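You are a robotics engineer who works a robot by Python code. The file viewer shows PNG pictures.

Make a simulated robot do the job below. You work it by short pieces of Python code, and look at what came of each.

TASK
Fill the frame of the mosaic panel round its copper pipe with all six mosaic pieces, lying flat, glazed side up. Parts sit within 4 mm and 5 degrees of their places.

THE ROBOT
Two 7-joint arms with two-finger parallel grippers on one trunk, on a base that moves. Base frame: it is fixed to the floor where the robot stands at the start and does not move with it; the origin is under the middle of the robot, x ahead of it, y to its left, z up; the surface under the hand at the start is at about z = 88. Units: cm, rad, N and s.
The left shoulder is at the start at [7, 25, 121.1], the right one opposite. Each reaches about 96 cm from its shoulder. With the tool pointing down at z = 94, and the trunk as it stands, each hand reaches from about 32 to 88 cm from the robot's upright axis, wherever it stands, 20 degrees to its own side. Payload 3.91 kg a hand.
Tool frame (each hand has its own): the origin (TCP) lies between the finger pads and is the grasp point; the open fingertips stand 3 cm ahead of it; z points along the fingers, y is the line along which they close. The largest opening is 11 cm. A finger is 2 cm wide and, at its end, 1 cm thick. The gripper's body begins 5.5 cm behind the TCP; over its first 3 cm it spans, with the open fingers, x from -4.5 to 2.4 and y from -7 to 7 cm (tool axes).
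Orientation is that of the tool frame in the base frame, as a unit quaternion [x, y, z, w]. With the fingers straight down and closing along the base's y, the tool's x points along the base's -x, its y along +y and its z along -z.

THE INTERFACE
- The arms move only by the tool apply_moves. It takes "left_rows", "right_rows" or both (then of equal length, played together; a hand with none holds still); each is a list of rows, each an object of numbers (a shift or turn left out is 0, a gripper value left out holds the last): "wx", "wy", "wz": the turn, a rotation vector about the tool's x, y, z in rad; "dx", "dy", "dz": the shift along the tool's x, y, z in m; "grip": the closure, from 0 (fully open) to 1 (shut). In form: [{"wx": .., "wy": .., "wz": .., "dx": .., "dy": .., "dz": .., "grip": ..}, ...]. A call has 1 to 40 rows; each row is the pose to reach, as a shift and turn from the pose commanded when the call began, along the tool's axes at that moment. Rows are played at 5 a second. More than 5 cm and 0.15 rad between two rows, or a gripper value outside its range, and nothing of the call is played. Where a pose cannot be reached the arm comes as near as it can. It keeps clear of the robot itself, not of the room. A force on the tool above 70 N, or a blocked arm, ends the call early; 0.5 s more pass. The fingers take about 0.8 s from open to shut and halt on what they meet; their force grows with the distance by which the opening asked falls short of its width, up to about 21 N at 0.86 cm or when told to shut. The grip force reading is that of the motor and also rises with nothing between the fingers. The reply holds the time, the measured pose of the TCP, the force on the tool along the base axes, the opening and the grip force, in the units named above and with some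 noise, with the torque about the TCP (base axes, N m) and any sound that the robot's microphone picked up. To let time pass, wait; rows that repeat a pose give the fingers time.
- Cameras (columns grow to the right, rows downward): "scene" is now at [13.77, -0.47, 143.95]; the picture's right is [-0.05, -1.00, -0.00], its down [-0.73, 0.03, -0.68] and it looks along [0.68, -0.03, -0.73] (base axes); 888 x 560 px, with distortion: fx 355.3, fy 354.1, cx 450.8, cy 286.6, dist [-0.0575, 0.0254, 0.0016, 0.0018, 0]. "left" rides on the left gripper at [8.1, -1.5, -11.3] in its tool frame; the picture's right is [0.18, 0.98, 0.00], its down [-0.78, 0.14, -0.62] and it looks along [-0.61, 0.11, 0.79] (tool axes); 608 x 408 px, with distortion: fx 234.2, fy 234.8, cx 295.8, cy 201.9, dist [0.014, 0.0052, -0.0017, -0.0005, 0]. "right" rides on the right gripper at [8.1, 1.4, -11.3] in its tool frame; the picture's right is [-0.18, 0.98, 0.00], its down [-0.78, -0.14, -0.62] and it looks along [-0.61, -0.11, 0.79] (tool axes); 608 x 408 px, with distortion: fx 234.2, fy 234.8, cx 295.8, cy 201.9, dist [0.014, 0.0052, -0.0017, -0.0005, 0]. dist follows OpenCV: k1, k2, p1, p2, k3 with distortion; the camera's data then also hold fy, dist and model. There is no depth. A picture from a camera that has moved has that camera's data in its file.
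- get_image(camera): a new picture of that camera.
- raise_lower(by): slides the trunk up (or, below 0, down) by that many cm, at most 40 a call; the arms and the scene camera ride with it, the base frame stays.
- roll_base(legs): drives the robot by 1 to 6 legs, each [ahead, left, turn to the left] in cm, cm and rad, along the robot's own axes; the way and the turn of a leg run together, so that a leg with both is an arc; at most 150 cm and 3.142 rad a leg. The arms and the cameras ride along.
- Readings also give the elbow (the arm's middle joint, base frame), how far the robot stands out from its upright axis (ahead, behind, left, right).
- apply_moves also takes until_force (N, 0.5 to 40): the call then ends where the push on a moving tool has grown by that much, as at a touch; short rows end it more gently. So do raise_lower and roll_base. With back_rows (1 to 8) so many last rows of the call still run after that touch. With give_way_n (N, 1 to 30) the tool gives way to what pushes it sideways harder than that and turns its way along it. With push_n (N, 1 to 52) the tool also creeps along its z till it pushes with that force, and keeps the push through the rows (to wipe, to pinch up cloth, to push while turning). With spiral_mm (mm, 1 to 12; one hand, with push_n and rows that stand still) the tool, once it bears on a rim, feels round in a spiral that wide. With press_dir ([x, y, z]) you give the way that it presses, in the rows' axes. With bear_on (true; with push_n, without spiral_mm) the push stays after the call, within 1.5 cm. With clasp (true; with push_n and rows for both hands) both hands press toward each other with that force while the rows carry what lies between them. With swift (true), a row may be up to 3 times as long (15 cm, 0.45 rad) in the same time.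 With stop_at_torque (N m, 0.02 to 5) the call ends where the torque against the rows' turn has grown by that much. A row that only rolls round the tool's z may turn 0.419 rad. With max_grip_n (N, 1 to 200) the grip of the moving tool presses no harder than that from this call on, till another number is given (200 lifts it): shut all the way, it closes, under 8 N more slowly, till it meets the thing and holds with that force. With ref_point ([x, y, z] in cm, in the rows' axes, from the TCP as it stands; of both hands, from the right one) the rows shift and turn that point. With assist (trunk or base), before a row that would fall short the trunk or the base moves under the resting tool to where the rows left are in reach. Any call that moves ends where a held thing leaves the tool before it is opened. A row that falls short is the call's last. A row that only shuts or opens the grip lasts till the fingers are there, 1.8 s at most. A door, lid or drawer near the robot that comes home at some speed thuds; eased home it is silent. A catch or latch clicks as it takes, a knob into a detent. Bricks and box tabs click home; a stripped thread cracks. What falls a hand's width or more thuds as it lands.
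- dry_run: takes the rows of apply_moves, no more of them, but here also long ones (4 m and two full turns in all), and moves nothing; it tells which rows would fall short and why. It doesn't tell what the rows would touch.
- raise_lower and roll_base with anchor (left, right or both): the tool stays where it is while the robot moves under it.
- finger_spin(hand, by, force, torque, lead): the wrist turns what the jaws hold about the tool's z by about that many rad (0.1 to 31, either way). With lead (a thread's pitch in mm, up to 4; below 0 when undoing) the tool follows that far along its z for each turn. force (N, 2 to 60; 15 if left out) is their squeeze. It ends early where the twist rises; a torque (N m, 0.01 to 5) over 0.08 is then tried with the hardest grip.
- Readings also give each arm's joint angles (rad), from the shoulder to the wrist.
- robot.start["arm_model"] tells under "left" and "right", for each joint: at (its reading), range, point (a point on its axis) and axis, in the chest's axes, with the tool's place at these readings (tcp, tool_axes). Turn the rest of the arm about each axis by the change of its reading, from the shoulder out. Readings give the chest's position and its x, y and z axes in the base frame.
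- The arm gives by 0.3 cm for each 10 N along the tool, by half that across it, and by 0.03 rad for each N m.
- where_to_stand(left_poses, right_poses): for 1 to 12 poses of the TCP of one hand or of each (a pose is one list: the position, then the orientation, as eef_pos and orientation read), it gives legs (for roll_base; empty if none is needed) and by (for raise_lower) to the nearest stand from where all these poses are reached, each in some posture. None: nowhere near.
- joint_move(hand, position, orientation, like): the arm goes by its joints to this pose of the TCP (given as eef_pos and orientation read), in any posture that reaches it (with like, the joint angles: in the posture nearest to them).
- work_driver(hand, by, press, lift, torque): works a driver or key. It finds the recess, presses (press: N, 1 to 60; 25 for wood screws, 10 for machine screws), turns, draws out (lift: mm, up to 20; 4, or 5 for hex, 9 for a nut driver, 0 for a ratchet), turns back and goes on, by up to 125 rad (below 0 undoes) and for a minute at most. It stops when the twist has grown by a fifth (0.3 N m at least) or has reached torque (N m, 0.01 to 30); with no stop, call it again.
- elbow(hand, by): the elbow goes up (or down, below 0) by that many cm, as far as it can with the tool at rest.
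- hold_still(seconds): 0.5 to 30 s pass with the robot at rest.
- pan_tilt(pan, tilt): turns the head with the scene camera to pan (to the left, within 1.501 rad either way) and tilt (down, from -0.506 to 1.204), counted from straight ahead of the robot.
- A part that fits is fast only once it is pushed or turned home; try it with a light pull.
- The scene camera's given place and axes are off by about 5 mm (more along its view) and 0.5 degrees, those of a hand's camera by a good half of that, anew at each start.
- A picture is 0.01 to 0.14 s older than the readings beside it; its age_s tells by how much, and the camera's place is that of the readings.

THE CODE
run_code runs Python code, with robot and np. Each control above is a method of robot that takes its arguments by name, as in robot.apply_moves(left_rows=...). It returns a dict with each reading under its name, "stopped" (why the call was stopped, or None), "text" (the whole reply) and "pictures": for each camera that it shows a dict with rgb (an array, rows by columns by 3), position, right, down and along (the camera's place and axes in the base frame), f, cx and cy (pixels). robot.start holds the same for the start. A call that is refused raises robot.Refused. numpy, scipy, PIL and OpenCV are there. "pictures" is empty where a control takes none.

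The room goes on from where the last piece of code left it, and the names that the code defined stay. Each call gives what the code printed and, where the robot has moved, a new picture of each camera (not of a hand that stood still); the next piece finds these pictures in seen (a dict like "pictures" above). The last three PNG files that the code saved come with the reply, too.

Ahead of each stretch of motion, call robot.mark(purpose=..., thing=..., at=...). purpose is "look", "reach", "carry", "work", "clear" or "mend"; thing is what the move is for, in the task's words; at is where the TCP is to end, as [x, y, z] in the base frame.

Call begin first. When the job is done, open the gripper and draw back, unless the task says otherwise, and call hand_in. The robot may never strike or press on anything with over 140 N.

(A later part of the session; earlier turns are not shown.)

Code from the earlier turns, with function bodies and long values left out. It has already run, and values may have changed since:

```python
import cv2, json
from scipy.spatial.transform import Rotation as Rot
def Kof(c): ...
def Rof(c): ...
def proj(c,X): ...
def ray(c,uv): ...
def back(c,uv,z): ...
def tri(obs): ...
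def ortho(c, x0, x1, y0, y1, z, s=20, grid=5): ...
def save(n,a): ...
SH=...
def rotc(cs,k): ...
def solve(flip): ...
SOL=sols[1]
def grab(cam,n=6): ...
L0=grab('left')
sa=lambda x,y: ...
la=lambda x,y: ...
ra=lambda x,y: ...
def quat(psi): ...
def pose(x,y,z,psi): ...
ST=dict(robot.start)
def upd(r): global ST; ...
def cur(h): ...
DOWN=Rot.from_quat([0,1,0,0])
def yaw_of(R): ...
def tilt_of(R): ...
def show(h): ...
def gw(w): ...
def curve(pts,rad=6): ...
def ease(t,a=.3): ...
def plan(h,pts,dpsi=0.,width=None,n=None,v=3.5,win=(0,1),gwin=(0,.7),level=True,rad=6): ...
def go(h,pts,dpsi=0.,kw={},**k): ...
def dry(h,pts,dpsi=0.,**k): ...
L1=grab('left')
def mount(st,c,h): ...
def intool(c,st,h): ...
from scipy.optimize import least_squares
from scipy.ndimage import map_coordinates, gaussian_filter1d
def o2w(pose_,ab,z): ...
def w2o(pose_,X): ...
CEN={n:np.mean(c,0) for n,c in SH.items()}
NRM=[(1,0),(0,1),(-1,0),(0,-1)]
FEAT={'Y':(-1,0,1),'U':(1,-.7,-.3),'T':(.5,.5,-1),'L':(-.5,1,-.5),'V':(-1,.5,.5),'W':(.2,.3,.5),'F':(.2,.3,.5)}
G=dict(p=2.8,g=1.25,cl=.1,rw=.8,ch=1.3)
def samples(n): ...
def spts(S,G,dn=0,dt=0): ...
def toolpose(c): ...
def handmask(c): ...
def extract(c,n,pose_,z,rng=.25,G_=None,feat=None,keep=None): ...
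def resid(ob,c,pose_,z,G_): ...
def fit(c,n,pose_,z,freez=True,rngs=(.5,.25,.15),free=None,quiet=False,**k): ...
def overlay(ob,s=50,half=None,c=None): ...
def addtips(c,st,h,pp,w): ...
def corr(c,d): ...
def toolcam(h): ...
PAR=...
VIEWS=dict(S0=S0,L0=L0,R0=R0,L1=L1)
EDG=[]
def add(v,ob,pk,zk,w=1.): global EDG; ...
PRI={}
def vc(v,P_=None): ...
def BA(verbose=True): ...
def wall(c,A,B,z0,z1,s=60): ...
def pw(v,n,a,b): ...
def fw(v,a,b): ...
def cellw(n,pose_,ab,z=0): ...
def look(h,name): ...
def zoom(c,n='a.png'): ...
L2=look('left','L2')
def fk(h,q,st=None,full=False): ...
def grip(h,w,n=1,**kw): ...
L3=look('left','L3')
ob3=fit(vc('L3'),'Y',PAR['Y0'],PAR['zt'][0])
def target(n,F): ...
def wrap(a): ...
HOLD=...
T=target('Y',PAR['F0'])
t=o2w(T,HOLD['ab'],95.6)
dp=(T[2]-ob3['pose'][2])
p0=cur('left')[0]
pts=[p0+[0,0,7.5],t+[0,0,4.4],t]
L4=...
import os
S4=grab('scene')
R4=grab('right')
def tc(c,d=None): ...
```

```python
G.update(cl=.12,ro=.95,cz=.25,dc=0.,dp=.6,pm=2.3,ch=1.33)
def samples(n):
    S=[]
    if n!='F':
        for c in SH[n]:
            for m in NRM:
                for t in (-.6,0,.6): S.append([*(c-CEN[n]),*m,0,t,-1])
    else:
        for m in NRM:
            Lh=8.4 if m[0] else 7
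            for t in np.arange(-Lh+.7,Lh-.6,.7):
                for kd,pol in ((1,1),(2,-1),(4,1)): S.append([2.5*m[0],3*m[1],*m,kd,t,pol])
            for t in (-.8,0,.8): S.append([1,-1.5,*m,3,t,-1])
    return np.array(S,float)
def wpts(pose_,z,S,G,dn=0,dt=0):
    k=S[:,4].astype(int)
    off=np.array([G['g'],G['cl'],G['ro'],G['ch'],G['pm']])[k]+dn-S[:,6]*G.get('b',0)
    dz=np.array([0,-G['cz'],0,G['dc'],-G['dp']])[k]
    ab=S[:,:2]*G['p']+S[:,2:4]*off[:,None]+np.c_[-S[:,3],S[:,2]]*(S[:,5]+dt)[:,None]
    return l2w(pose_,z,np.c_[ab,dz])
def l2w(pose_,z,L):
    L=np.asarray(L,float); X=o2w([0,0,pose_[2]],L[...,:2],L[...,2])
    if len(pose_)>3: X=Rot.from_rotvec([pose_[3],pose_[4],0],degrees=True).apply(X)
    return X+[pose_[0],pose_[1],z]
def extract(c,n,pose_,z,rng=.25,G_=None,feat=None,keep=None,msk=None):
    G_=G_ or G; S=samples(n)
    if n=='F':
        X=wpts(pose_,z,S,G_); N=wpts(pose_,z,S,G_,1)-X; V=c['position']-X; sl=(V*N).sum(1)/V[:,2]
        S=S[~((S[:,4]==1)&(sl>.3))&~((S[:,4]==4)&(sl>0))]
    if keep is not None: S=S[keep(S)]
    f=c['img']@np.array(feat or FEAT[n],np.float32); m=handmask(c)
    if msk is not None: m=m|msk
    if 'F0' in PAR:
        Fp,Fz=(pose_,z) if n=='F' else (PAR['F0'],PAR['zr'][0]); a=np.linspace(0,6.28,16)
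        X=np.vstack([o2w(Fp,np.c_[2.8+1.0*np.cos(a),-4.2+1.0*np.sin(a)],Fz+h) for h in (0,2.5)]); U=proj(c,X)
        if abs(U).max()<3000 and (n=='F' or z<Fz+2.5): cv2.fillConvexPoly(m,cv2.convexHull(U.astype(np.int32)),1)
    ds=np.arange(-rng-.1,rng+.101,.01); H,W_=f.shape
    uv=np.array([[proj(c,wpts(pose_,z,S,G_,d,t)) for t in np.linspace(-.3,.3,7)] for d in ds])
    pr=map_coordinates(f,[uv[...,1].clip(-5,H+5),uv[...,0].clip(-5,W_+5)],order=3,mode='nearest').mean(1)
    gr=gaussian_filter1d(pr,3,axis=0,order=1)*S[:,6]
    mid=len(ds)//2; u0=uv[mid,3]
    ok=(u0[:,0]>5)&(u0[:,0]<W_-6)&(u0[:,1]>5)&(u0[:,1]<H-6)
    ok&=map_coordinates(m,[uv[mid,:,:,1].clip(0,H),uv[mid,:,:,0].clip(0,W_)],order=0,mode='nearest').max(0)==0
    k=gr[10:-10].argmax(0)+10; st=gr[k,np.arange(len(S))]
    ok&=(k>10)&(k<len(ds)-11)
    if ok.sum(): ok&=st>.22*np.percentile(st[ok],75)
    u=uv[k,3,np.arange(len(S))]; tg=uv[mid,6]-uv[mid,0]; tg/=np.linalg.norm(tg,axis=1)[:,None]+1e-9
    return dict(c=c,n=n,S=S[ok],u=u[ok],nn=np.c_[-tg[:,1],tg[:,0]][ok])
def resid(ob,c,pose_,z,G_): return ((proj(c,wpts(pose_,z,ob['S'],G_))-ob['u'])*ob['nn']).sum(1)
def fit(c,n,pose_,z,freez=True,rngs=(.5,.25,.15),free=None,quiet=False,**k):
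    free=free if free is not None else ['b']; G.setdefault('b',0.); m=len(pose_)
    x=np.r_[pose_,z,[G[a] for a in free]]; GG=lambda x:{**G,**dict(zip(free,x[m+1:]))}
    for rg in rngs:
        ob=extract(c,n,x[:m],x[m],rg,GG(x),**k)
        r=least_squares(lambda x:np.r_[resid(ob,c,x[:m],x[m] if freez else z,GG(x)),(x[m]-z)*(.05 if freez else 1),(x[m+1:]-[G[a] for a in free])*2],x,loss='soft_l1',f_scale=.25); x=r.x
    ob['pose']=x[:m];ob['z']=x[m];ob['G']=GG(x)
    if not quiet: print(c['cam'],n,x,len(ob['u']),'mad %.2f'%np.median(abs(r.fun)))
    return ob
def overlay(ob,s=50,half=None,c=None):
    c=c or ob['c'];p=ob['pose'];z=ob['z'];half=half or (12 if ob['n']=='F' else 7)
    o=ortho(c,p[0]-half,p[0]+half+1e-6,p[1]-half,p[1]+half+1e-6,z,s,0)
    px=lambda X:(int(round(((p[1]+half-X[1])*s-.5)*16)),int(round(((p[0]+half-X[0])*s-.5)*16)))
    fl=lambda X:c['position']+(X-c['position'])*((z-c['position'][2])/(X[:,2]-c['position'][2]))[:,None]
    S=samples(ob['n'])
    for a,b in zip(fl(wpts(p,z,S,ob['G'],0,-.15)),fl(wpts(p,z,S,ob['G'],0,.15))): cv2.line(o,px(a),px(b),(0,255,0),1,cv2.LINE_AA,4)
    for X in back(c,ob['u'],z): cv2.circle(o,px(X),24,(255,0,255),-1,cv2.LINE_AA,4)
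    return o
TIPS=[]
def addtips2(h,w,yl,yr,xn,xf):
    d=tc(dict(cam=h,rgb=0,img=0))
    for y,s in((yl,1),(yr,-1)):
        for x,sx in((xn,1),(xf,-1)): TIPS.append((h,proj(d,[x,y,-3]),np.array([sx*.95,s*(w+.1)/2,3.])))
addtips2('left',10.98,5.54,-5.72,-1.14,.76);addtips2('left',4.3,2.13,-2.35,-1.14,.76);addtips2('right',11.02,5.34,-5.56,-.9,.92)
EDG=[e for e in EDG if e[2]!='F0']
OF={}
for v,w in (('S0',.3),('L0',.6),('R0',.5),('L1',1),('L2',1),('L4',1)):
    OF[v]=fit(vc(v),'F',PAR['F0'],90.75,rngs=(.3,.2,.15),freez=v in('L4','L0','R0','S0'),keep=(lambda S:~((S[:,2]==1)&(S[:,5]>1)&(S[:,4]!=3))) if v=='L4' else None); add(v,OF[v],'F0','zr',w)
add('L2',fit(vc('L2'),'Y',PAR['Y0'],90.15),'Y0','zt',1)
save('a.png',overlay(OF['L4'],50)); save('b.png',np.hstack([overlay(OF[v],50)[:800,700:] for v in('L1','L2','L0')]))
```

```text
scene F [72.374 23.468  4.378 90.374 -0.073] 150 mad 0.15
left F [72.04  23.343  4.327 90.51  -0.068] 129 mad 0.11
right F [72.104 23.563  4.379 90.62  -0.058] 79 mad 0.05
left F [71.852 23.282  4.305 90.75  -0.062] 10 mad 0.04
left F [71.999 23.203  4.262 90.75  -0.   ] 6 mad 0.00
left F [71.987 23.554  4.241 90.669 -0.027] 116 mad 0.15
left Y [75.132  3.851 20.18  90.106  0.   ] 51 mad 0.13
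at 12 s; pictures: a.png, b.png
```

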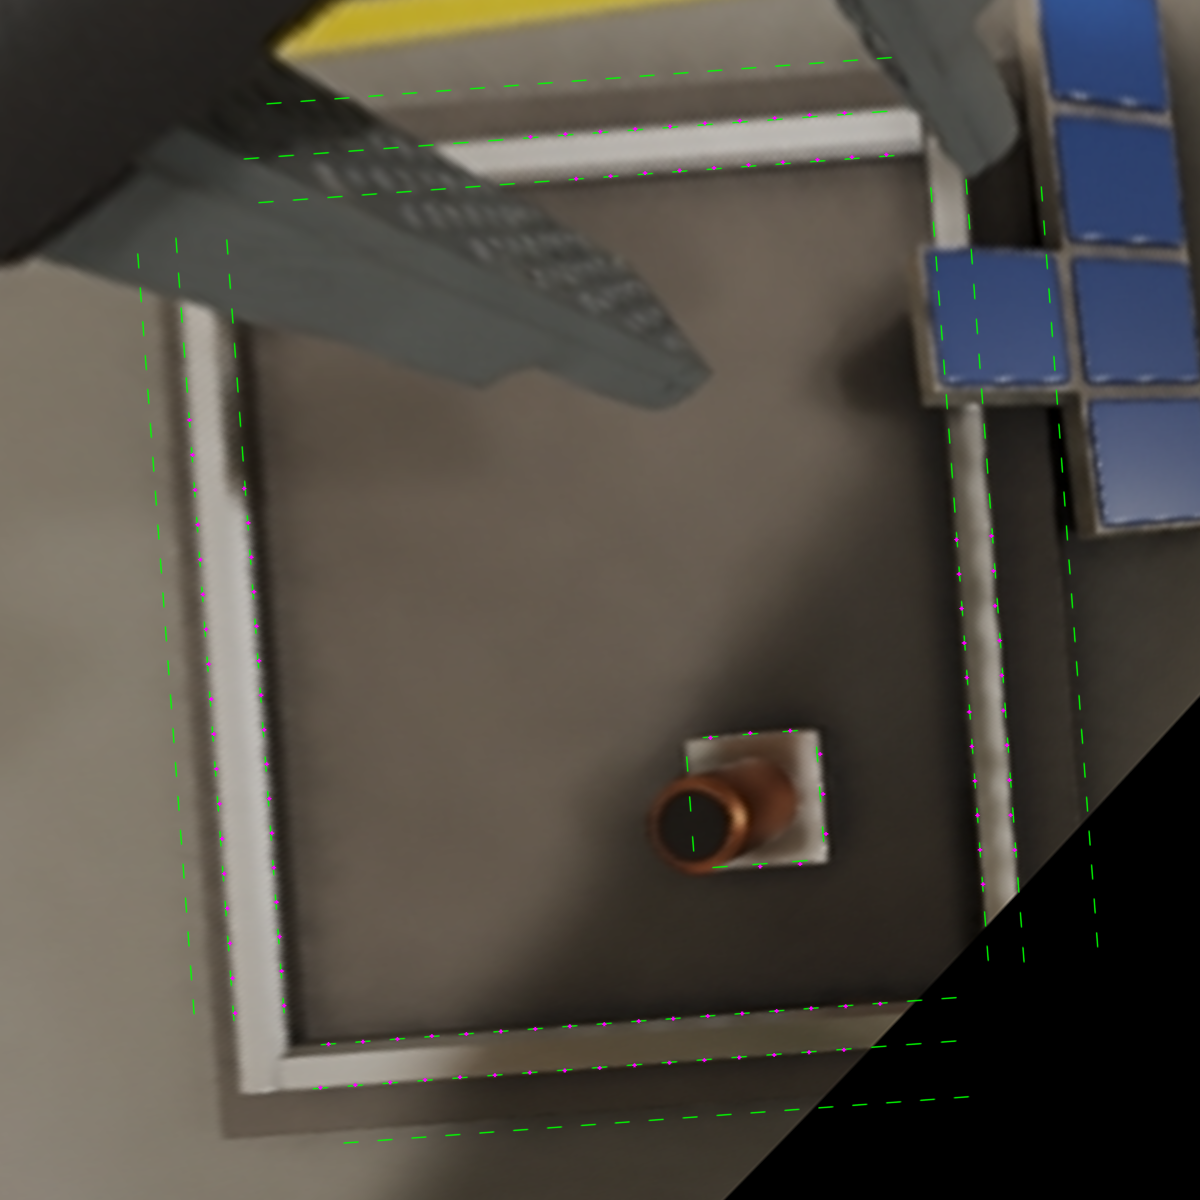

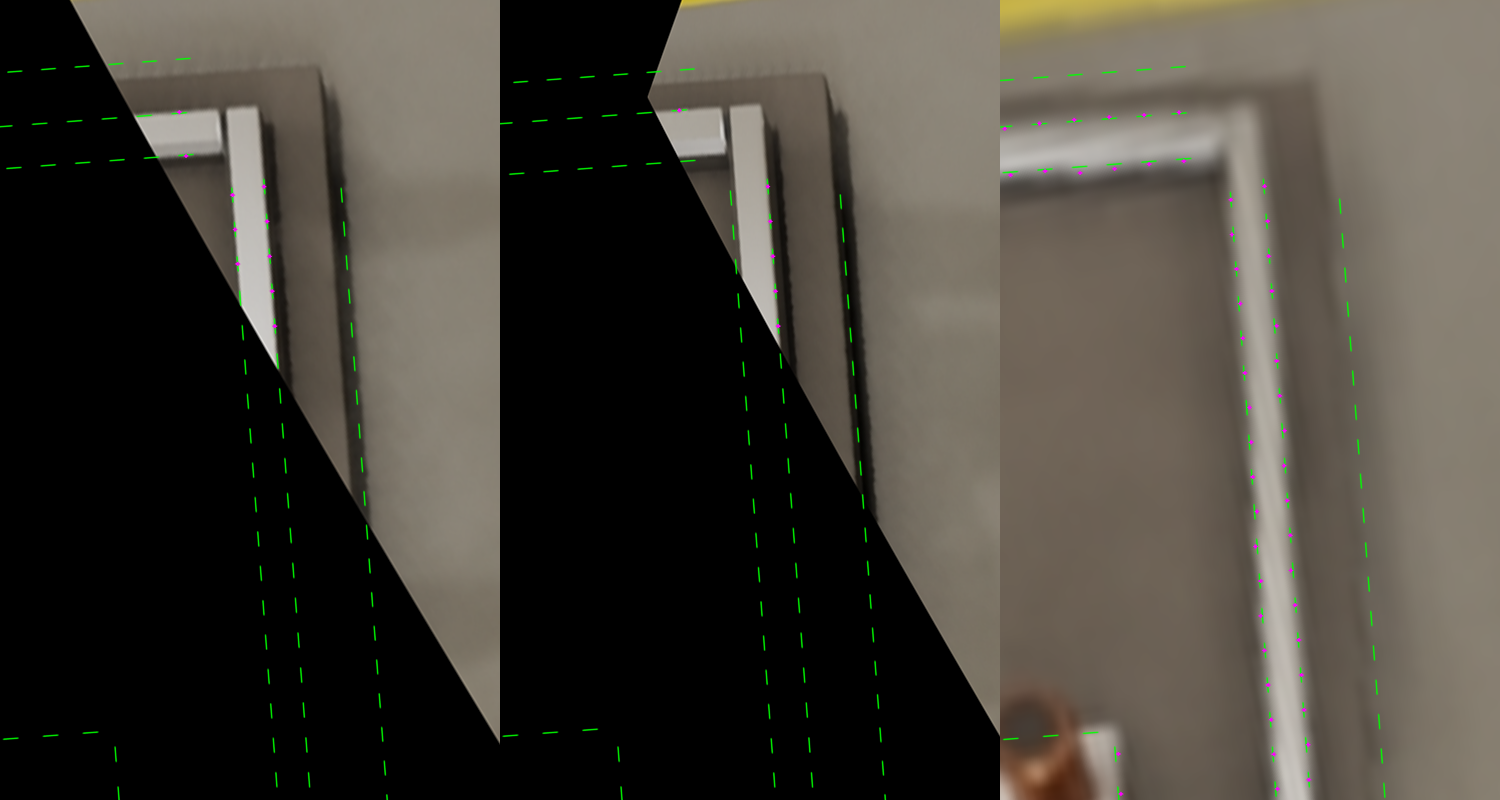

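```python
G.update(pm=1.93,ro=.92,cl=.14)
for v,w in (('S0',.3),('L0',.6),('R0',.5),('L1',1),('L2',1),('L4',1),('S4',.3),('R4',.5)):
    OF[v]=fit(vc(v),'F',PAR['F0']+[.1,.15,0],90.7,rngs=(.3,.2,.15),freez=v not in('L1','L2'),keep=(lambda S:~((S[:,2]==1)&(S[:,5]>1)&(S[:,4]!=3))) if v[1]=='4' else None); add(v,OF[v],'F0','zr',w)
oy={}
oy['L4']=fit(vc('L4'),'Y',[78.7,13.2,94,17,0],90.9,rngs=(.6,.4,.25,.15))
for v in('S4','R4'): oy[v]=fit(vc(v),'Y',oy['L4']['pose'],oy['L4']['z'],rngs=(.4,.25),freez=False)
PAR['zy']=np.array([oy['L4']['z']])
for v,w in (('L4',1),('S4',.3),('R4',.5)): add(v,oy[v],'Y1','zy',w)
GK=['p','cl','ro','ch','cz','dc','dp','pm']; PAR.pop('rw',0)
for k in GK: PAR[k]=np.array([G[k]])
PRI.update(cz=(.2,.1),dc=(0,.2),dp=(.5,.2))
def BA(verbose=True):
    used=set(GK)|{'left','right','scene'}
    for v,ob,pk,zk,w in EDG: used|={'b'+v+pk,pk,zk,'v'+v}
    keys=[k for k in PAR if k in used]; ix=np.cumsum([0]+[len(PAR[k]) for k in keys]); sl={k:slice(ix[i],ix[i+1]) for i,k in enumerate(keys)}
    blocks=[]
    for v,ob,pk,zk,w in EDG:
        def f(P_,v=v,ob=ob,pk=pk,zk=zk,w=w):
            G_={k:P_[k][0] for k in GK}; G_.update(g=G_['p']*.441,b=P_['b'+v+pk][0])
            r=resid(ob,vc(v,P_),P_[pk],P_[zk][0],G_)/.25
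            return np.sign(r)*np.sqrt(2*(np.sqrt(1+r*r)-1))*w*.6
        blocks.append((f,['b'+v+pk,pk,zk,'v'+v,VIEWS[v]['cam']]+(GK if ob['n']=='F' else ['p'])))
    for h,u,X in TIPS: blocks.append((lambda P_,h=h,u=u,X=X:(proj(corr(toolcam(h),P_[h]),X)-u)/.9,[h]))
    for k in keys:
        sd=None;mu=0
        if k in('left','right'): sd=np.array([.25,.25,.4,.005,.005,.005])
        elif k=='scene': sd=np.array([.5,.5,.8,.009,.009,.009])
        elif k[0]=='v': sd=np.array([.08,.08,.06,.0015,.0015,.0015])
        elif k[0]=='b': sd=.03
        if k in PRI: mu,sd=PRI[k]
        if sd is not None: blocks.append((lambda P_,k=k,sd=sd,mu=mu:(P_[k]-mu)/sd,[k]))
    un=lambda x:{k:x[sl[k]] for k in keys}
    fun=lambda x:np.concatenate([f(un(x)) for f,_ in blocks])
    def jac(x):
        x=x.copy();P_=un(x);J=[]
        for f,ks in blocks:
            r=f(P_); j=np.zeros((len(r),len(x)))
            for k in set(ks):
                for i in range(sl[k].start,sl[k].stop):
                    x[i]+=1e-6; j[:,i]=(f(P_)-r)/1e-6; x[i]-=1e-6
            J.append(j)
        return np.vstack(J)
    r=least_squares(fun,np.concatenate([PAR[k] for k in keys]),jac,x_scale='jac',max_nfev=12)
    PAR.update(un(r.x)); sd=un(np.sqrt(np.diag(np.linalg.inv(r.jac.T@r.jac+1e-6*np.eye(len(r.x))))))
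    G.update({k:PAR[k][0] for k in GK}); G['g']=G['p']*.441
    print('cost',r.cost,len(r.fun))
    for k in keys:
        if k[0] not in 'vb' or (verbose>1 and k[0]=='v'): print(k,PAR[k].round(4).tolist(),'+-',sd[k])
BA(2)
save('a.png',np.hstack([overlay(oy[v],35) for v in oy]))
print(sorted(os.listdir('pics'))[:80])
```

```text
scene F [72.32  23.446  4.369 90.423 -0.051] 173 mad 0.14
left F [72.015 23.335  4.32  90.55  -0.045] 143 mad 0.11
right F [72.054 23.502  4.431 90.67  -0.04 ] 84 mad 0.05
left F [71.89  23.302  4.216 90.7   -0.035] 10 mad 0.04
left F [72.094 23.172  4.264 90.7   -0.02 ] 7 mad 0.00
left F [71.988 23.548  4.294 90.69  -0.006] 141 mad 0.15
scene F [72.278 23.417  4.301 90.481 -0.058] 153 mad 0.16
right F [72.083 23.337  4.553 90.565 -0.054] 81 mad 0.09
left Y [78.594 13.422 96.857 26.312  3.123 90.966  0.009] 57 mad 0.10
scene Y [78.545 13.262 97.208 25.985  1.702 90.966 -0.058] 51 mad 0.15
right Y [78.594 13.422 96.857 26.312  3.123 90.966  0.   ] 0 mad 0.00
cost 55.81102797114883 1548
left [0.0897, 0.0579, 0.2807, 0.004, 0.0015, 0.0008] +- [0.037 0.036 0.064 0.002 0.002 0.002]
right [0.0097, -0.0181, -0.396, 0.003, -0.0051, -0.0028] +- [0.047 0.058 0.083 0.003 0.002 0.002]
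scene [0.3369, 0.0738, 0.2849, -0.0012, -0.0002, -0.0057] +- [0.271 0.243 0.141 0.003 0.003 0.002]
p [2.8085] +- [0.009]
cl [0.1239] +- [0.025]
ch [1.3103] +- [0.017]
zt [90.1826] +- [0.09]
zr [90.8767] +- [0.093]
Y0 [75.0104, 4.0584, 20.1795] +- [0.057 0.05  0.173]
vS0 [0.0057, -0.0022, 0.0067, -0.0001, -0.0, -0.0001] +- [0.074 0.074 0.059 0.001 0.001 0.001]
U0 [51.9333, 24.4275, -30.2011] +- [0.068 0.078 0.478]
W0 [77.807, -16.0871, 27.0212] +- [0.103 0.091 0.998]
T0 [77.6281, -34.0717, 7.338] +- [0.196 0.164 2.076]
L0 [85.7167, -31.7345, -4.5363] +- [0.234 0.175 3.092]
V0 [56.5482, -39.9609, -11.5635] +- [0.129 0.112 0.624]
F0 [71.914, 23.3224, 4.3761] +- [0.067 0.056 0.141]
vL0 [-0.0417, 0.007, -0.0014, 0.0005, 0.0011, -0.0003] +- [0.062 0.062 0.051 0.001 0.001 0.001]
vL1 [0.0449, 0.0447, -0.0002, -0.0001, -0.0006, 0.0] +- [0.053 0.05  0.041 0.001 0.001 0.001]
vR0 [-0.0195, 0.011, 0.0024, 0.0002, 0.0005, -0.0002] +- [0.071 0.07  0.057 0.001 0.001 0.001]
vL2 [0.0198, -0.1419, -0.0474, -0.0008, -0.0, 0.0] +- [0.052 0.049 0.039 0.001 0.001 0.001]
vL4 [-0.0735, -0.1021, -0.0104, -0.0004, 0.0, 0.0004] +- [0.058 0.053 0.052 0.001 0.001 0.001]
vS4 [0.0029, 0.0041, -0.0051, 0.0001, 0.0, -0.0001] +- [0.074 0.074 0.059 0.001 0.001 0.001]
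vR4 [0.0419, 0.0131, -0.0198, 0.0002, -0.001, -0.0002] +- [0.073 0.071 0.058 0.001 0.001 0.001]
zy [90.9813] +- [0.118]
Y1 [78.5572, 13.2508, 96.959, 26.4972, 3.2089] +- [0.069 0.048 0.202 0.63  0.418]
ro [0.8391] +- [0.024]
cz [0.2682] +- [0.016]
dc [-0.0412] +- [0.038]
dp [0.7637] +- [0.037]
pm [2.1127] +- [0.039]
Traceback (most recent call last):
  File "code18", line 51, in <module>
    save('a.png',np.hstack([overlay(oy[v],35) for v in oy]))
                            ~~~~~~~^^^^^^^^^^
  File "code17", line 67, in overlay
    for X in back(c,ob['u'],z): cv2.circle(o,px(X),24,(255,0,255),-1,cv2.LINE_AA,4)
             ~~~~^^^^^^^^^^^^^
  File "code2", line 23, in back
    d=ray(c,uv); t=(z-c['position'][2])/d[:,2]
  File "code2", line 19, in ray
    n=cv2.undistortPointsIter(uv,Kof(c),np.array(c['dist'],float),None,None,(3,50,1e-9)).reshape(-1,2)
      ~~~~~~~~~~~~~~~~~~~~~~~^^^^^^^^^^^^^^^^^^^^^^^^^^^^^^^^^^^^^^^^^^^^^^^^^^^^^^^^^^^
cv2.error: OpenCV(4.12.0) /io/opencv/modules/calib3d/src/undistort.dispatch.cpp:347: error: (-215:Assertion failed) CV_IS_MAT(_src) && CV_IS_MAT(_dst) && (_src->rows == 1 || _src->cols == 1) && (_dst->rows == 1 || _dst->cols == 1) && _src->cols + _src->rows - 1 == _dst->rows + _dst->cols - 1 && (CV_MAT_TYPE(_src->type) == CV_32FC2 || CV_MAT_TYPE(_src->type) == CV_64FC2) && (CV_MAT_TYPE(_dst->type) == CV_32FC2 || CV_MAT_TYPE(_dst->type) == CV_64FC2) in function 'cvUndistortPointsInternal'
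at 12 s; pictures: none, as the robot has not moved
```

```python
def lwall(c,n,pose_,z,a,b,s=100,z0=-2,z1=.6):
    A=(np.array(a)-CEN[n])*G['p'];B=(np.array(b)-CEN[n])*G['p']; m=int(np.linalg.norm(B-A)*s)
    zs=z1-(np.arange(int((z1-z0)*s))+.5)/s; xy=A+(B-A)*np.linspace(0,1,m)[:,None]
    L=np.concatenate([np.broadcast_to(xy,(len(zs),m,2)),np.broadcast_to(zs[:,None,None],(len(zs),m,1))],-1)
    uv=proj(c,l2w(pose_,z,L.reshape(-1,3))).reshape(len(zs),m,2).astype(np.float32); o=cv2.remap(c['rgb'],uv[...,0],uv[...,1],cv2.INTER_CUBIC)
    o=np.clip(330*(o/255.)**.8,0,255).astype(np.uint8)
    for zz in np.arange(-1.5,.1,.5):
        r=int((z1-zz)*s); cv2.line(o,(0,r),(12,r),(255,0,255),1);cv2.line(o,(m//2,r),(m//2+8,r),(255,0,255),1); cv2.putText(o,'%g'%zz,(14,r+4),0,.4,(255,255,0),1)
    return o
e=.49;Y1=PAR['Y1'];zy=PAR['zy'][0]
rows=[np.hstack([lwall(vc(v),'Y',Y1,zy,(-e,-.8),(-e,.8)) for v in('L4','S4','R4')]),
np.hstack([lwall(vc(v),'Y',Y1,zy,(1-e,.2),(1-e,1.8)) for v in('L4','S4','R4')]),
np.hstack([lwall(vc(v),'Y',PAR['Y0'],PAR['zt'][0],(1-e,.2),(1-e,1.8)) for v in('L1','L2')]+[lwall(vc('L2'),'Y',PAR['Y0'],PAR['zt'][0],(-e,-.8),(-e,.8))])]
w=min(r.shape[1] for r in rows); save('a.png',np.vstack([r[:,:w] for r in rows]))
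nY=Rot.from_rotvec([Y1[3],Y1[4],0],degrees=True).apply([0,0,1]); c0=np.r_[Y1[:2],zy]
for b in (4.5,7): print('rim edge depth',(o2w(PAR['F0'],[2.5*G['p']+G['ro'],b],PAR['zr'][0])-c0)@nY,'panel edge',(o2w(PAR['F0'],[2.5*G['p']+G['pm'],b],PAR['zr'][0]-G['dp'])-c0)@nY)
for ab in [(-.5,-.5),(3.5,-.5),(3.5,.5),(-.5,.5),(1,1.5)]: print(ab,l2w(Y1,zy,[np.r_[(np.array(ab)-CEN['Y'])*G['p'],d] for d in(0,-1.1)]).round(2).tolist())
save('b.png',np.clip(1.5*cv2.resize(L4['img'][25:185,185:335],None,fx=8,fy=8,interpolation=cv2.INTER_CUBIC),0,255).astype(np.uint8))
save('c.png',np.clip(1.5*cv2.resize(L2['img'][0:120,430:608],None,fx=8,fy=8,interpolation=cv2.INTER_CUBIC),0,255).astype(np.uint8))
```

```text
rim edge depth -1.3269086236550383 panel edge -1.4377157352167125
rim edge depth -1.2773573992670848 panel edge -1.3881645108287581
(-0.5, -0.5) [[73.47, 10.86, 90.1], [73.41, 11.35, 89.11]]
(3.5, -0.5) [[84.62, 12.22, 90.1], [84.57, 12.71, 89.12]]
(3.5, 0.5) [[84.32, 14.71, 91.36], [84.26, 15.2, 90.38]]
(-0.5, 0.5) [[73.17, 13.35, 91.36], [73.11, 13.84, 90.37]]
(1, 1.5) [[77.05, 16.35, 92.62], [76.99, 16.84, 91.64]]
at 12 s; pictures: a.png, b.png, c.png
```

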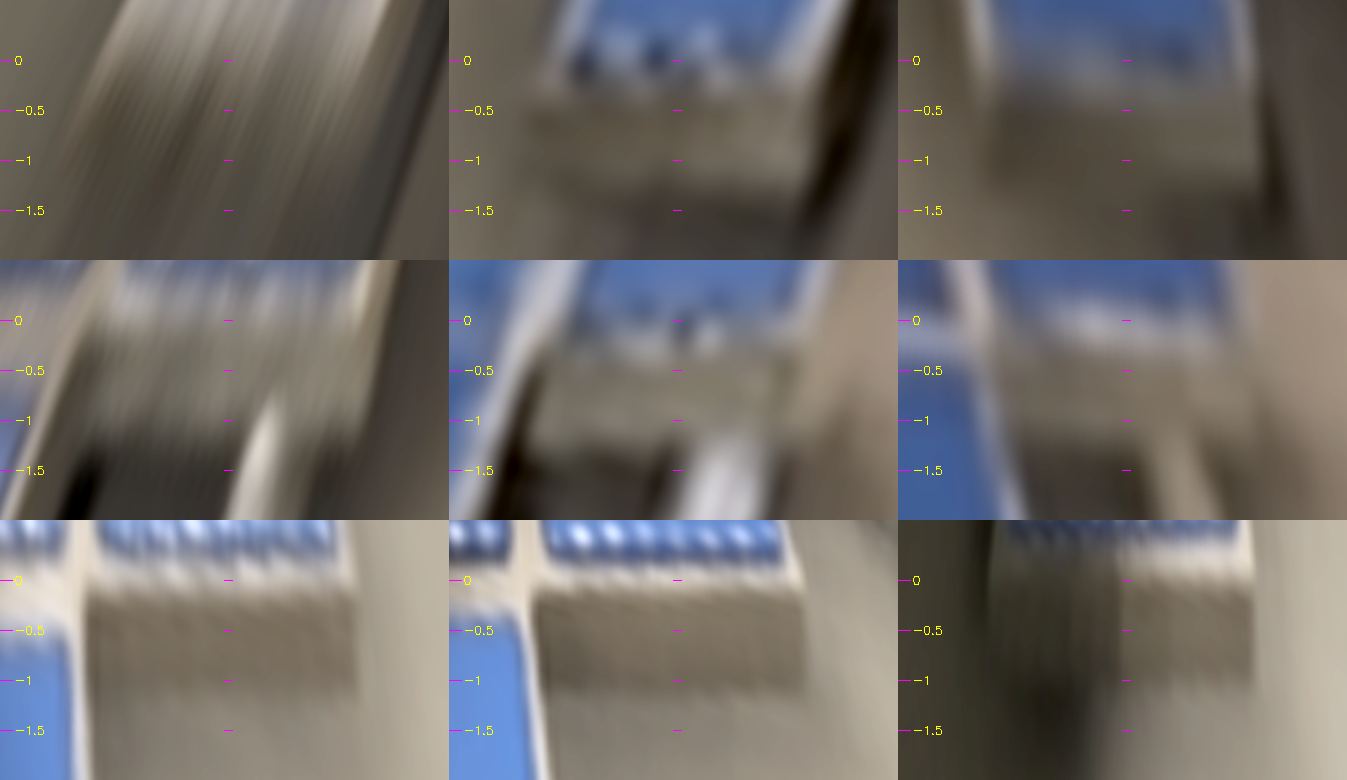

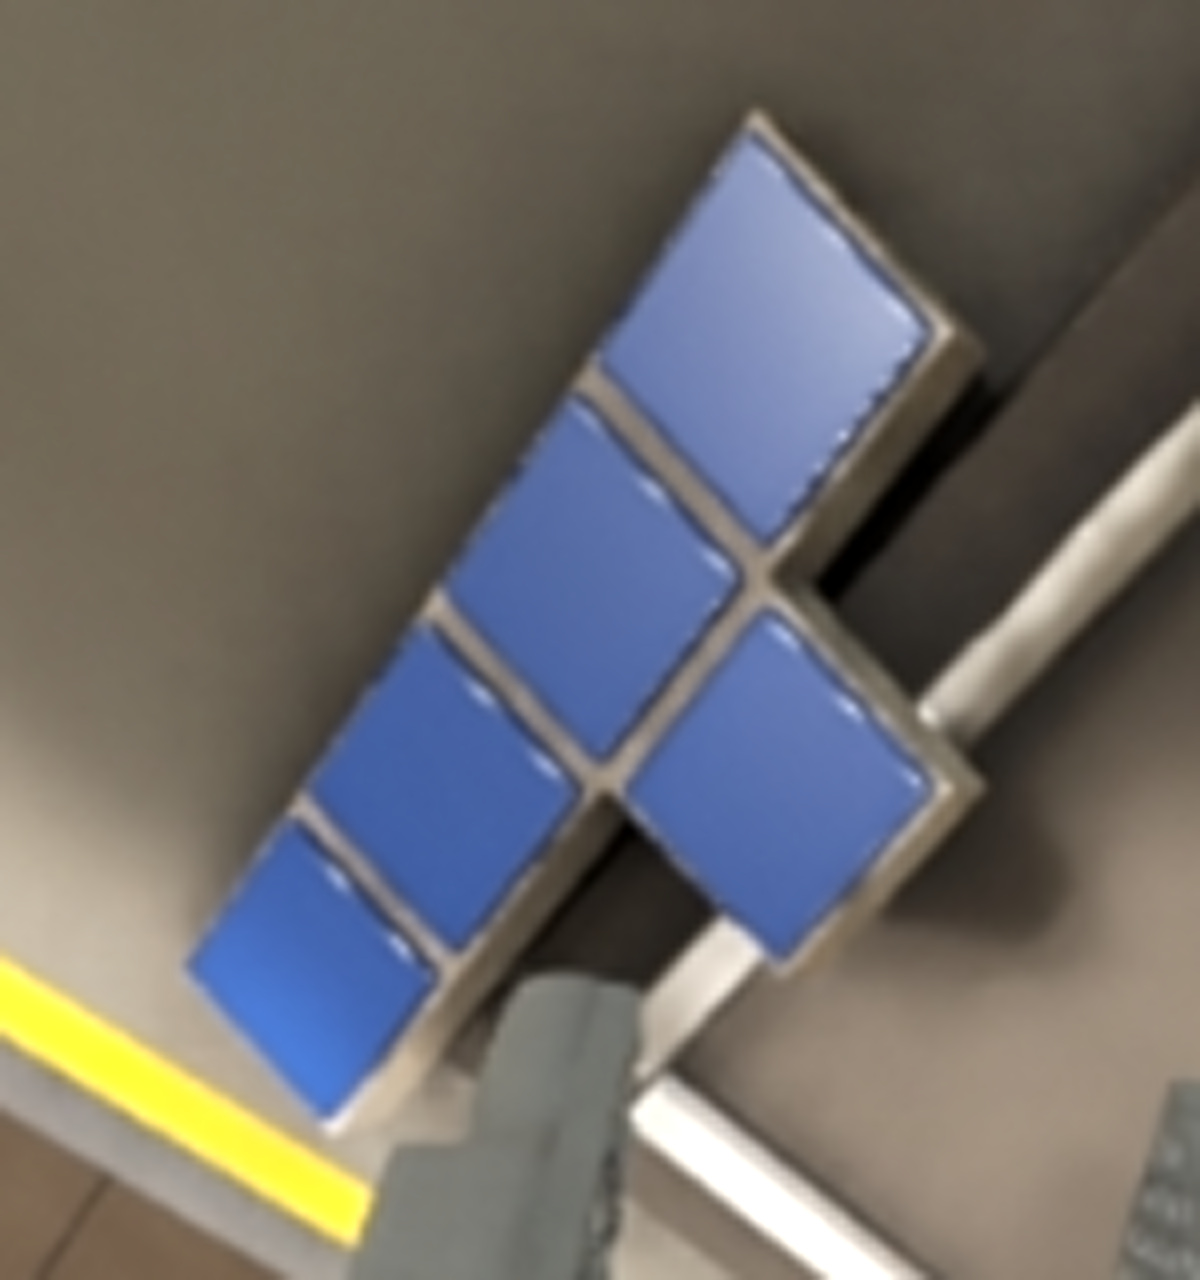

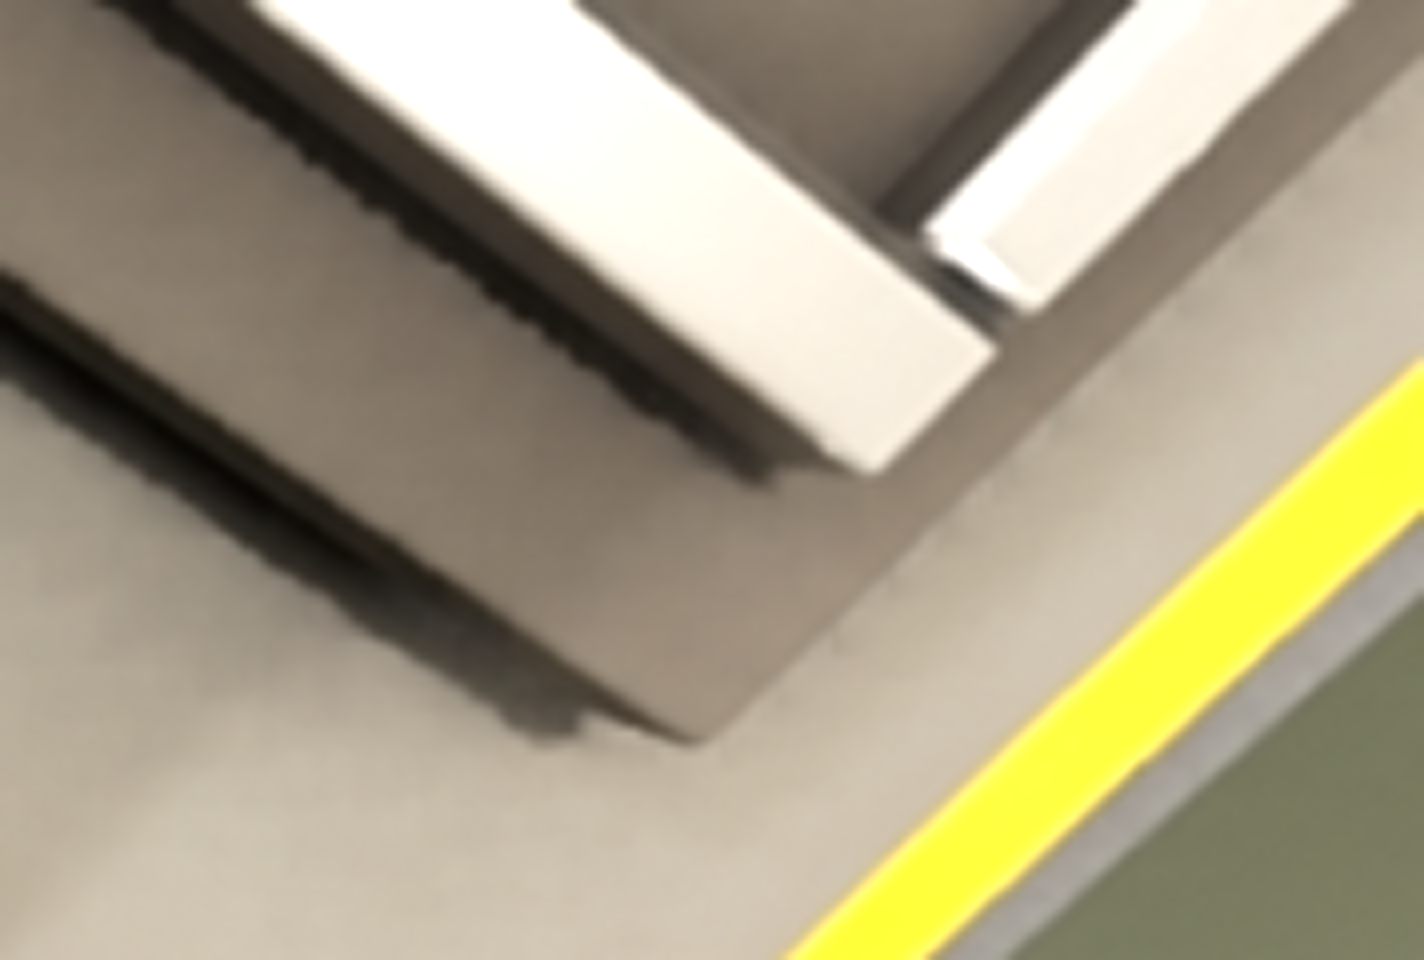

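```python
PRI['p']=(2.8,.002); EDG=[e for e in EDG if len(e[1]['u'])]; BA()
CMD={h:cur(h) for h in('left','right')}
def split(R):
    z=-R.as_matrix()[:,2]; ax=np.cross([0,0,1],z); s=np.linalg.norm(ax); tv=ax/(s+1e-12)*np.arctan2(s,z[2])
    return np.degrees(tv[:2]),yaw_of(Rot.from_rotvec(tv).inv()*R)
def mk(tilt,psi): return Rot.from_rotvec([tilt[0],tilt[1],0],degrees=True)*Rot.from_euler('z',psi,degrees=True)*DOWN
def plan(h,pts,dpsi=0.,width=None,n=None,v=3.5,win=(0,1),gwin=0,tilt=None,rad=6):
    p0,R0_=CMD[h]; t0,psi0=split(R0_); t1=t0 if tilt is None else np.array(tilt,float)
    C,s=curve([p0]+list(pts),rad); ang=np.radians(np.hypot(dpsi,np.linalg.norm(t1-t0)))
    if n is None: n=int(max(3,np.ceil(s[-1]/.7/v),np.ceil(ang/.8/.142/(win[1]-win[0]))))
    rows=[]
    for i in range(1,n+1):
        t=i/n; u=float(ease(t))*s[-1]; p=np.array([np.interp(u,s,C[:,k]) for k in range(3)])
        f=float(ease((t-win[0])/(win[1]-win[0]),.2)); R=mk(t0+(t1-t0)*f,psi0+dpsi*f)
        row=dict(zip(['dx','dy','dz','wx','wy','wz'],map(float,np.r_[R0_.inv().apply(p-p0)/100,(R0_.inv()*R).as_rotvec()])))
        if width is not None and t>=gwin: row['grip']=gw(width)
        rows.append(row)
    return rows,(p,R)
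def play(h,rows,end,**kw):
    r=upd(robot.apply_moves(**{h+'_rows':rows},**kw)); CMD[h]=cur(h) if r['stopped'] else end; show(h)
    print('  meas-cmd',cur(h)[0]-end[0],(cur(h)[1]*end[1].inv()).as_rotvec(degrees=True)); return r
def go(h,pts,dpsi=0.,kw={},**k):
    rows,end=plan(h,pts,dpsi,**k); return play(h,rows,end,**kw)
def dry(h,pts,dpsi=0.,**k):
    rows,_=plan(h,pts,dpsi,**k); t=robot.dry_run(**{h+'_rows':rows})['text']; print(len(rows),t); return 'every row' in t
def cpsi(h): return split(CMD[h][1])[1]
Y1=PAR['Y1'];zy=PAR['zy'][0]
loc=lambda d:l2w(Y1,zy,[np.r_[(np.array([1,.98])-CEN['Y'])*2.8,d]])[0]
g=loc(1.95); pre=loc(5.5); print(g,pre)
a=dict(pts=[loc(8),pre],dpsi=Y1[2]-180-cpsi('left'),tilt=Y1[3:5],win=(0,.95),width=4.6)
if dry('left',**a):
    robot.mark(purpose='mend',thing='blue mosaic piece',at=g.tolist())
    go('left',**a)
    L5=look('left','L5'); zoom(L5)
    ob5=fit(vc('L5'),'Y',Y1,zy); save('b.png',overlay(ob5,60))
```

```text
cost 56.14719053204808 1548
left [0.0834, 0.0618, 0.283, 0.0037, 0.0012, 0.0008] +- [0.036 0.036 0.064 0.002 0.002 0.002]
right [0.0112, -0.0157, -0.3901, 0.0029, -0.0052, -0.0029] +- [0.047 0.057 0.083 0.003 0.002 0.002]
scene [0.3076, 0.052, 0.3142, -0.0011, -0.0005, -0.0057] +- [0.268 0.241 0.135 0.003 0.003 0.002]
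p [2.8003] +- [0.002]
cl [0.135] +- [0.021]
ch [1.311] +- [0.017]
zt [90.2194] +- [0.079]
zr [90.9052] +- [0.087]
Y0 [74.991, 4.0756, 20.1831] +- [0.052 0.047 0.173]
U0 [51.9351, 24.4099, -30.198] +- [0.068 0.075 0.483]
W0 [77.7832, -16.0652, 27.0049] +- [0.099 0.087 1.   ]
T0 [77.6076, -34.0436, 7.3178] +- [0.195 0.16  2.071]
L0 [85.6857, -31.7041, -4.512] +- [0.23  0.17  3.072]
V0 [56.5367, -39.9312, -11.5538] +- [0.129 0.106 0.623]
F0 [71.8981, 23.3042, 4.3753] +- [0.064 0.052 0.141]
zy [91.0356] +- [0.102]
Y1 [78.5267, 13.2432, 96.9604, 26.4897, 3.2275] +- [0.06  0.047 0.202 0.631 0.42 ]
ro [0.8518] +- [0.02]
cz [0.2657] +- [0.016]
dc [-0.0432] +- [0.037]
dp [0.7639] +- [0.038]
pm [2.1241] +- [0.037]
[77.284 14.175 93.759] [77.477 12.593 96.93 ]
20 every row is in reach
left t 16.1 stop None p [77.4  12.55 96.76] psi -83.17 tilt [-2.947 25.564] F [-0.2, 0.4, -0.3] T [0.03, -0.01, 0.01] w 4.6 gf 0.1 
  q [1.524, 0.026, -1.717, 0.654, 1.314, -1.756, -0.834] elb [47.12, 24.3, 118.56]
  meas-cmd [-0.077 -0.043 -0.17 ] [ 0.015 -0.107 -0.155]
cam-derived tcp [77.616 12.492 96.882] psi -83.12 [-3.037 25.711] mount [  8.095  -1.342 -11.413]
left Y [78.674 13.325 97.158 25.598  3.046 91.016  0.01 ] 34 mad 0.02
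at 16 s; pictures: scene, left, a.png, b.png
```

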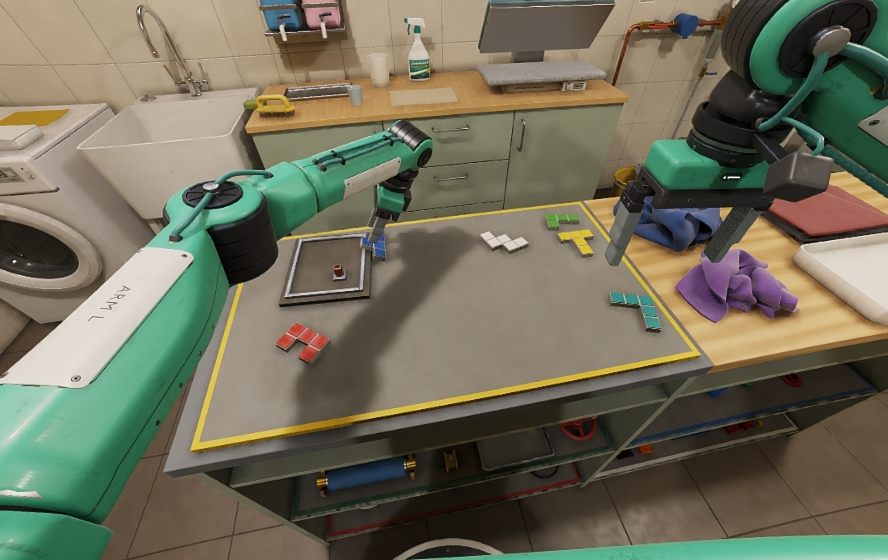

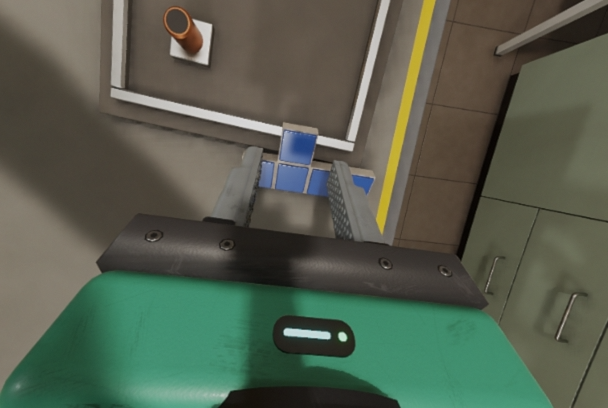

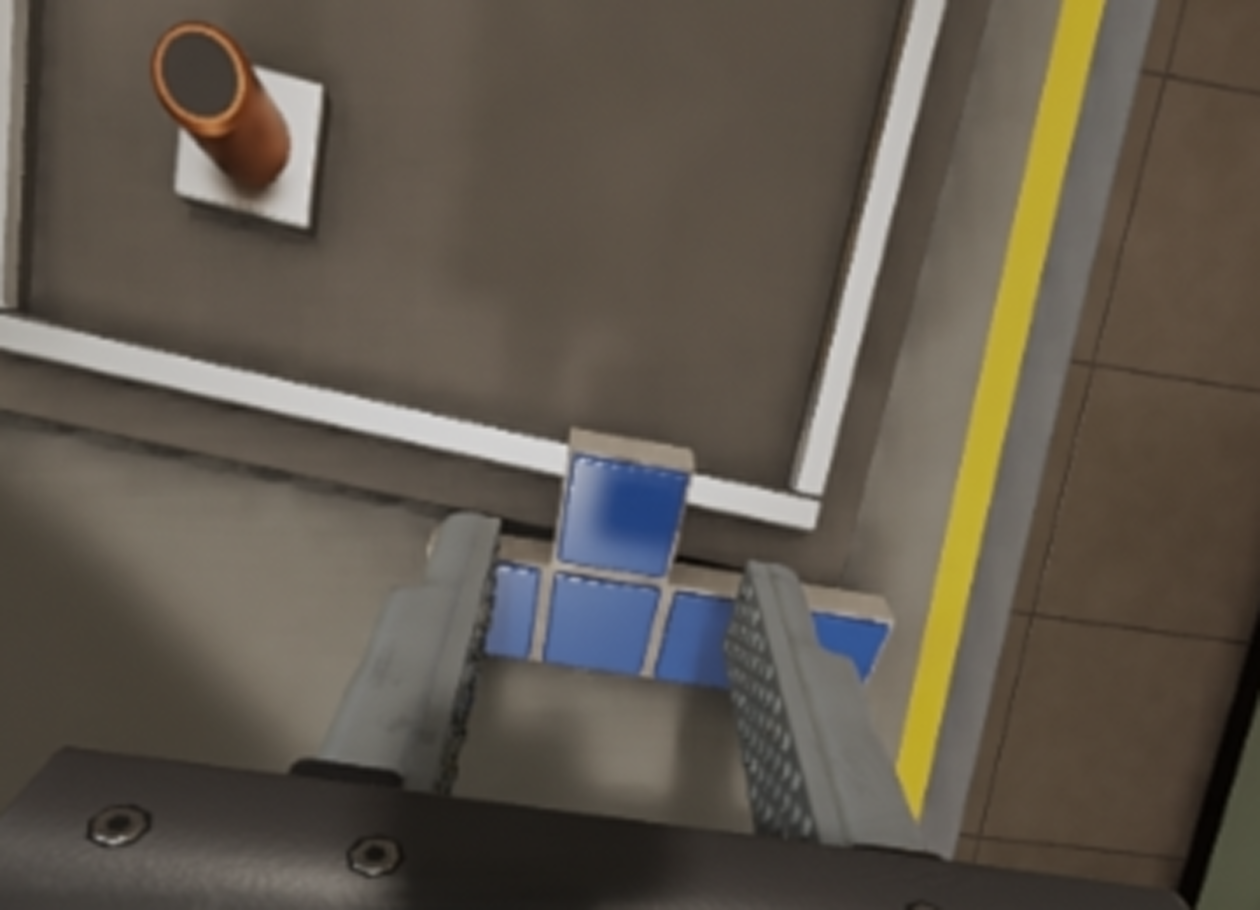

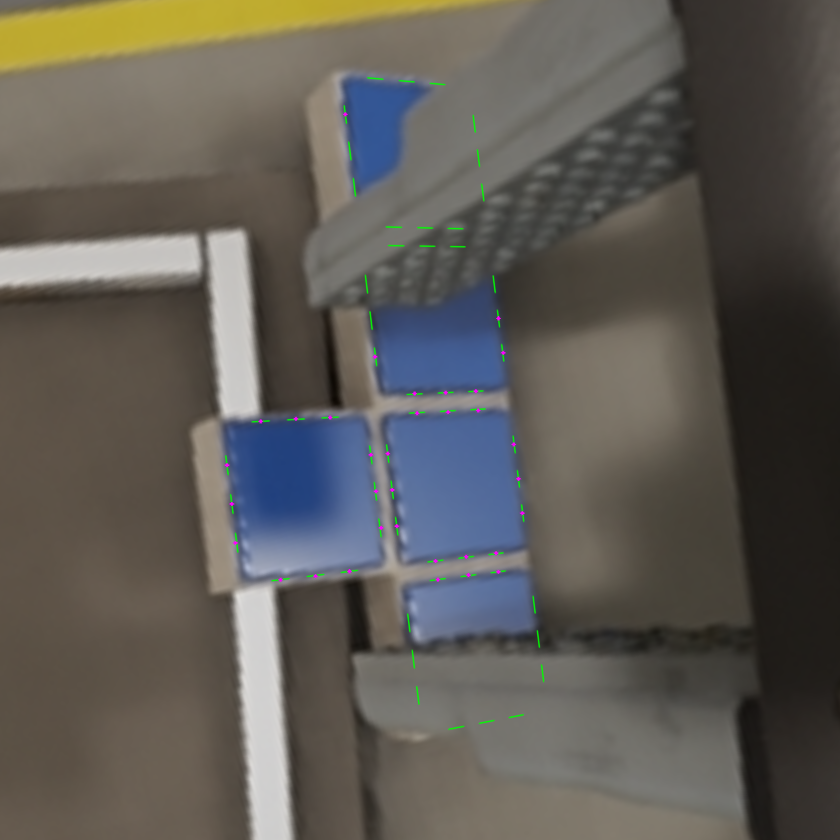

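```python
add('L5',ob5,'Y1','zy',1); add('L5',fit(vc('L5'),'F',PAR['F0'],PAR['zr'][0],rngs=(.3,.2,.15),keep=lambda S:~((S[:,2]==1)&(S[:,5]>3)&(S[:,4]!=3))),'F0','zr',1)
loc=lambda d:l2w(ob5['pose'],ob5['z'],[np.r_[(np.array([1,.98])-CEN['Y'])*2.8,d]])[0]
d=loc(1.88)-toolpose(L5)[0]; print(d)
go('left',[CMD['left'][0]+d],n=8,kw=dict(until_force=4))
L6=look('left','L6'); zoom(L6)
ob6=fit(vc('L6'),'Y',ob5['pose'],ob5['z'])
def rel(ob,c):
    # TCP in the piece's own frame (cells, cm above top), and piece tilt in tool axes
    O=l2w(ob['pose'],ob['z'],np.vstack([np.zeros(3),np.eye(3)])); A=O[1:]-O[0]; p,R=toolpose(c); q=A@(p-O[0])
    print('tcp at cell',q[:2]/2.8+CEN[ob['n']],'depth %.3f'%(3-q[2]),'normal in tool (deg)',np.degrees(R.inv().apply(A[2])[:2]),'dpsi %.2f'%wrap(split(R)[1]-ob['pose'][2])); return q
rel(ob6,L6); rel(fit(vc('L3'),'Y',np.r_[ob3['pose'],0,0],ob3['z']),L3)
```

```text
left F [72.078 23.344  4.361 90.951 -0.012] 86 mad 0.26
[-0.203  1.833 -3.226]
left t 18.4 stop None p [77.34 14.4  93.78] psi -83.08 tilt [-2.811 25.588] F [0.5, -1.0, 2.0] T [-0.02, -0.04, -0.08] w 4.6 gf 0.0 
  q [1.482, 0.065, -1.719, 0.681, 1.286, -1.714, -0.827] elb [46.63, 25.65, 117.15]
  meas-cmd [ 0.066 -0.025  0.076] [ 0.045 -0.282 -0.109]
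cam-derived tcp [77.422 14.245 93.811] psi -83.11 [-2.802 25.691] mount [  7.996  -1.498 -11.356]
left Y [78.604 13.261 96.837 24.828  3.383 91.013  0.003] 32 mad 0.06
tcp at cell [1.017 0.984] depth 0.946 normal in tool (deg) [1.754 0.671] dpsi -179.95
left Y [74.975  3.865 20.094 -1.066  0.003 90.21   0.006] 40 mad 0.13
tcp at cell [1.075 0.494] depth 0.645 normal in tool (deg) [0.87  0.527] dpsi -90.31
at 18 s; pictures: scene, left, a.png
```

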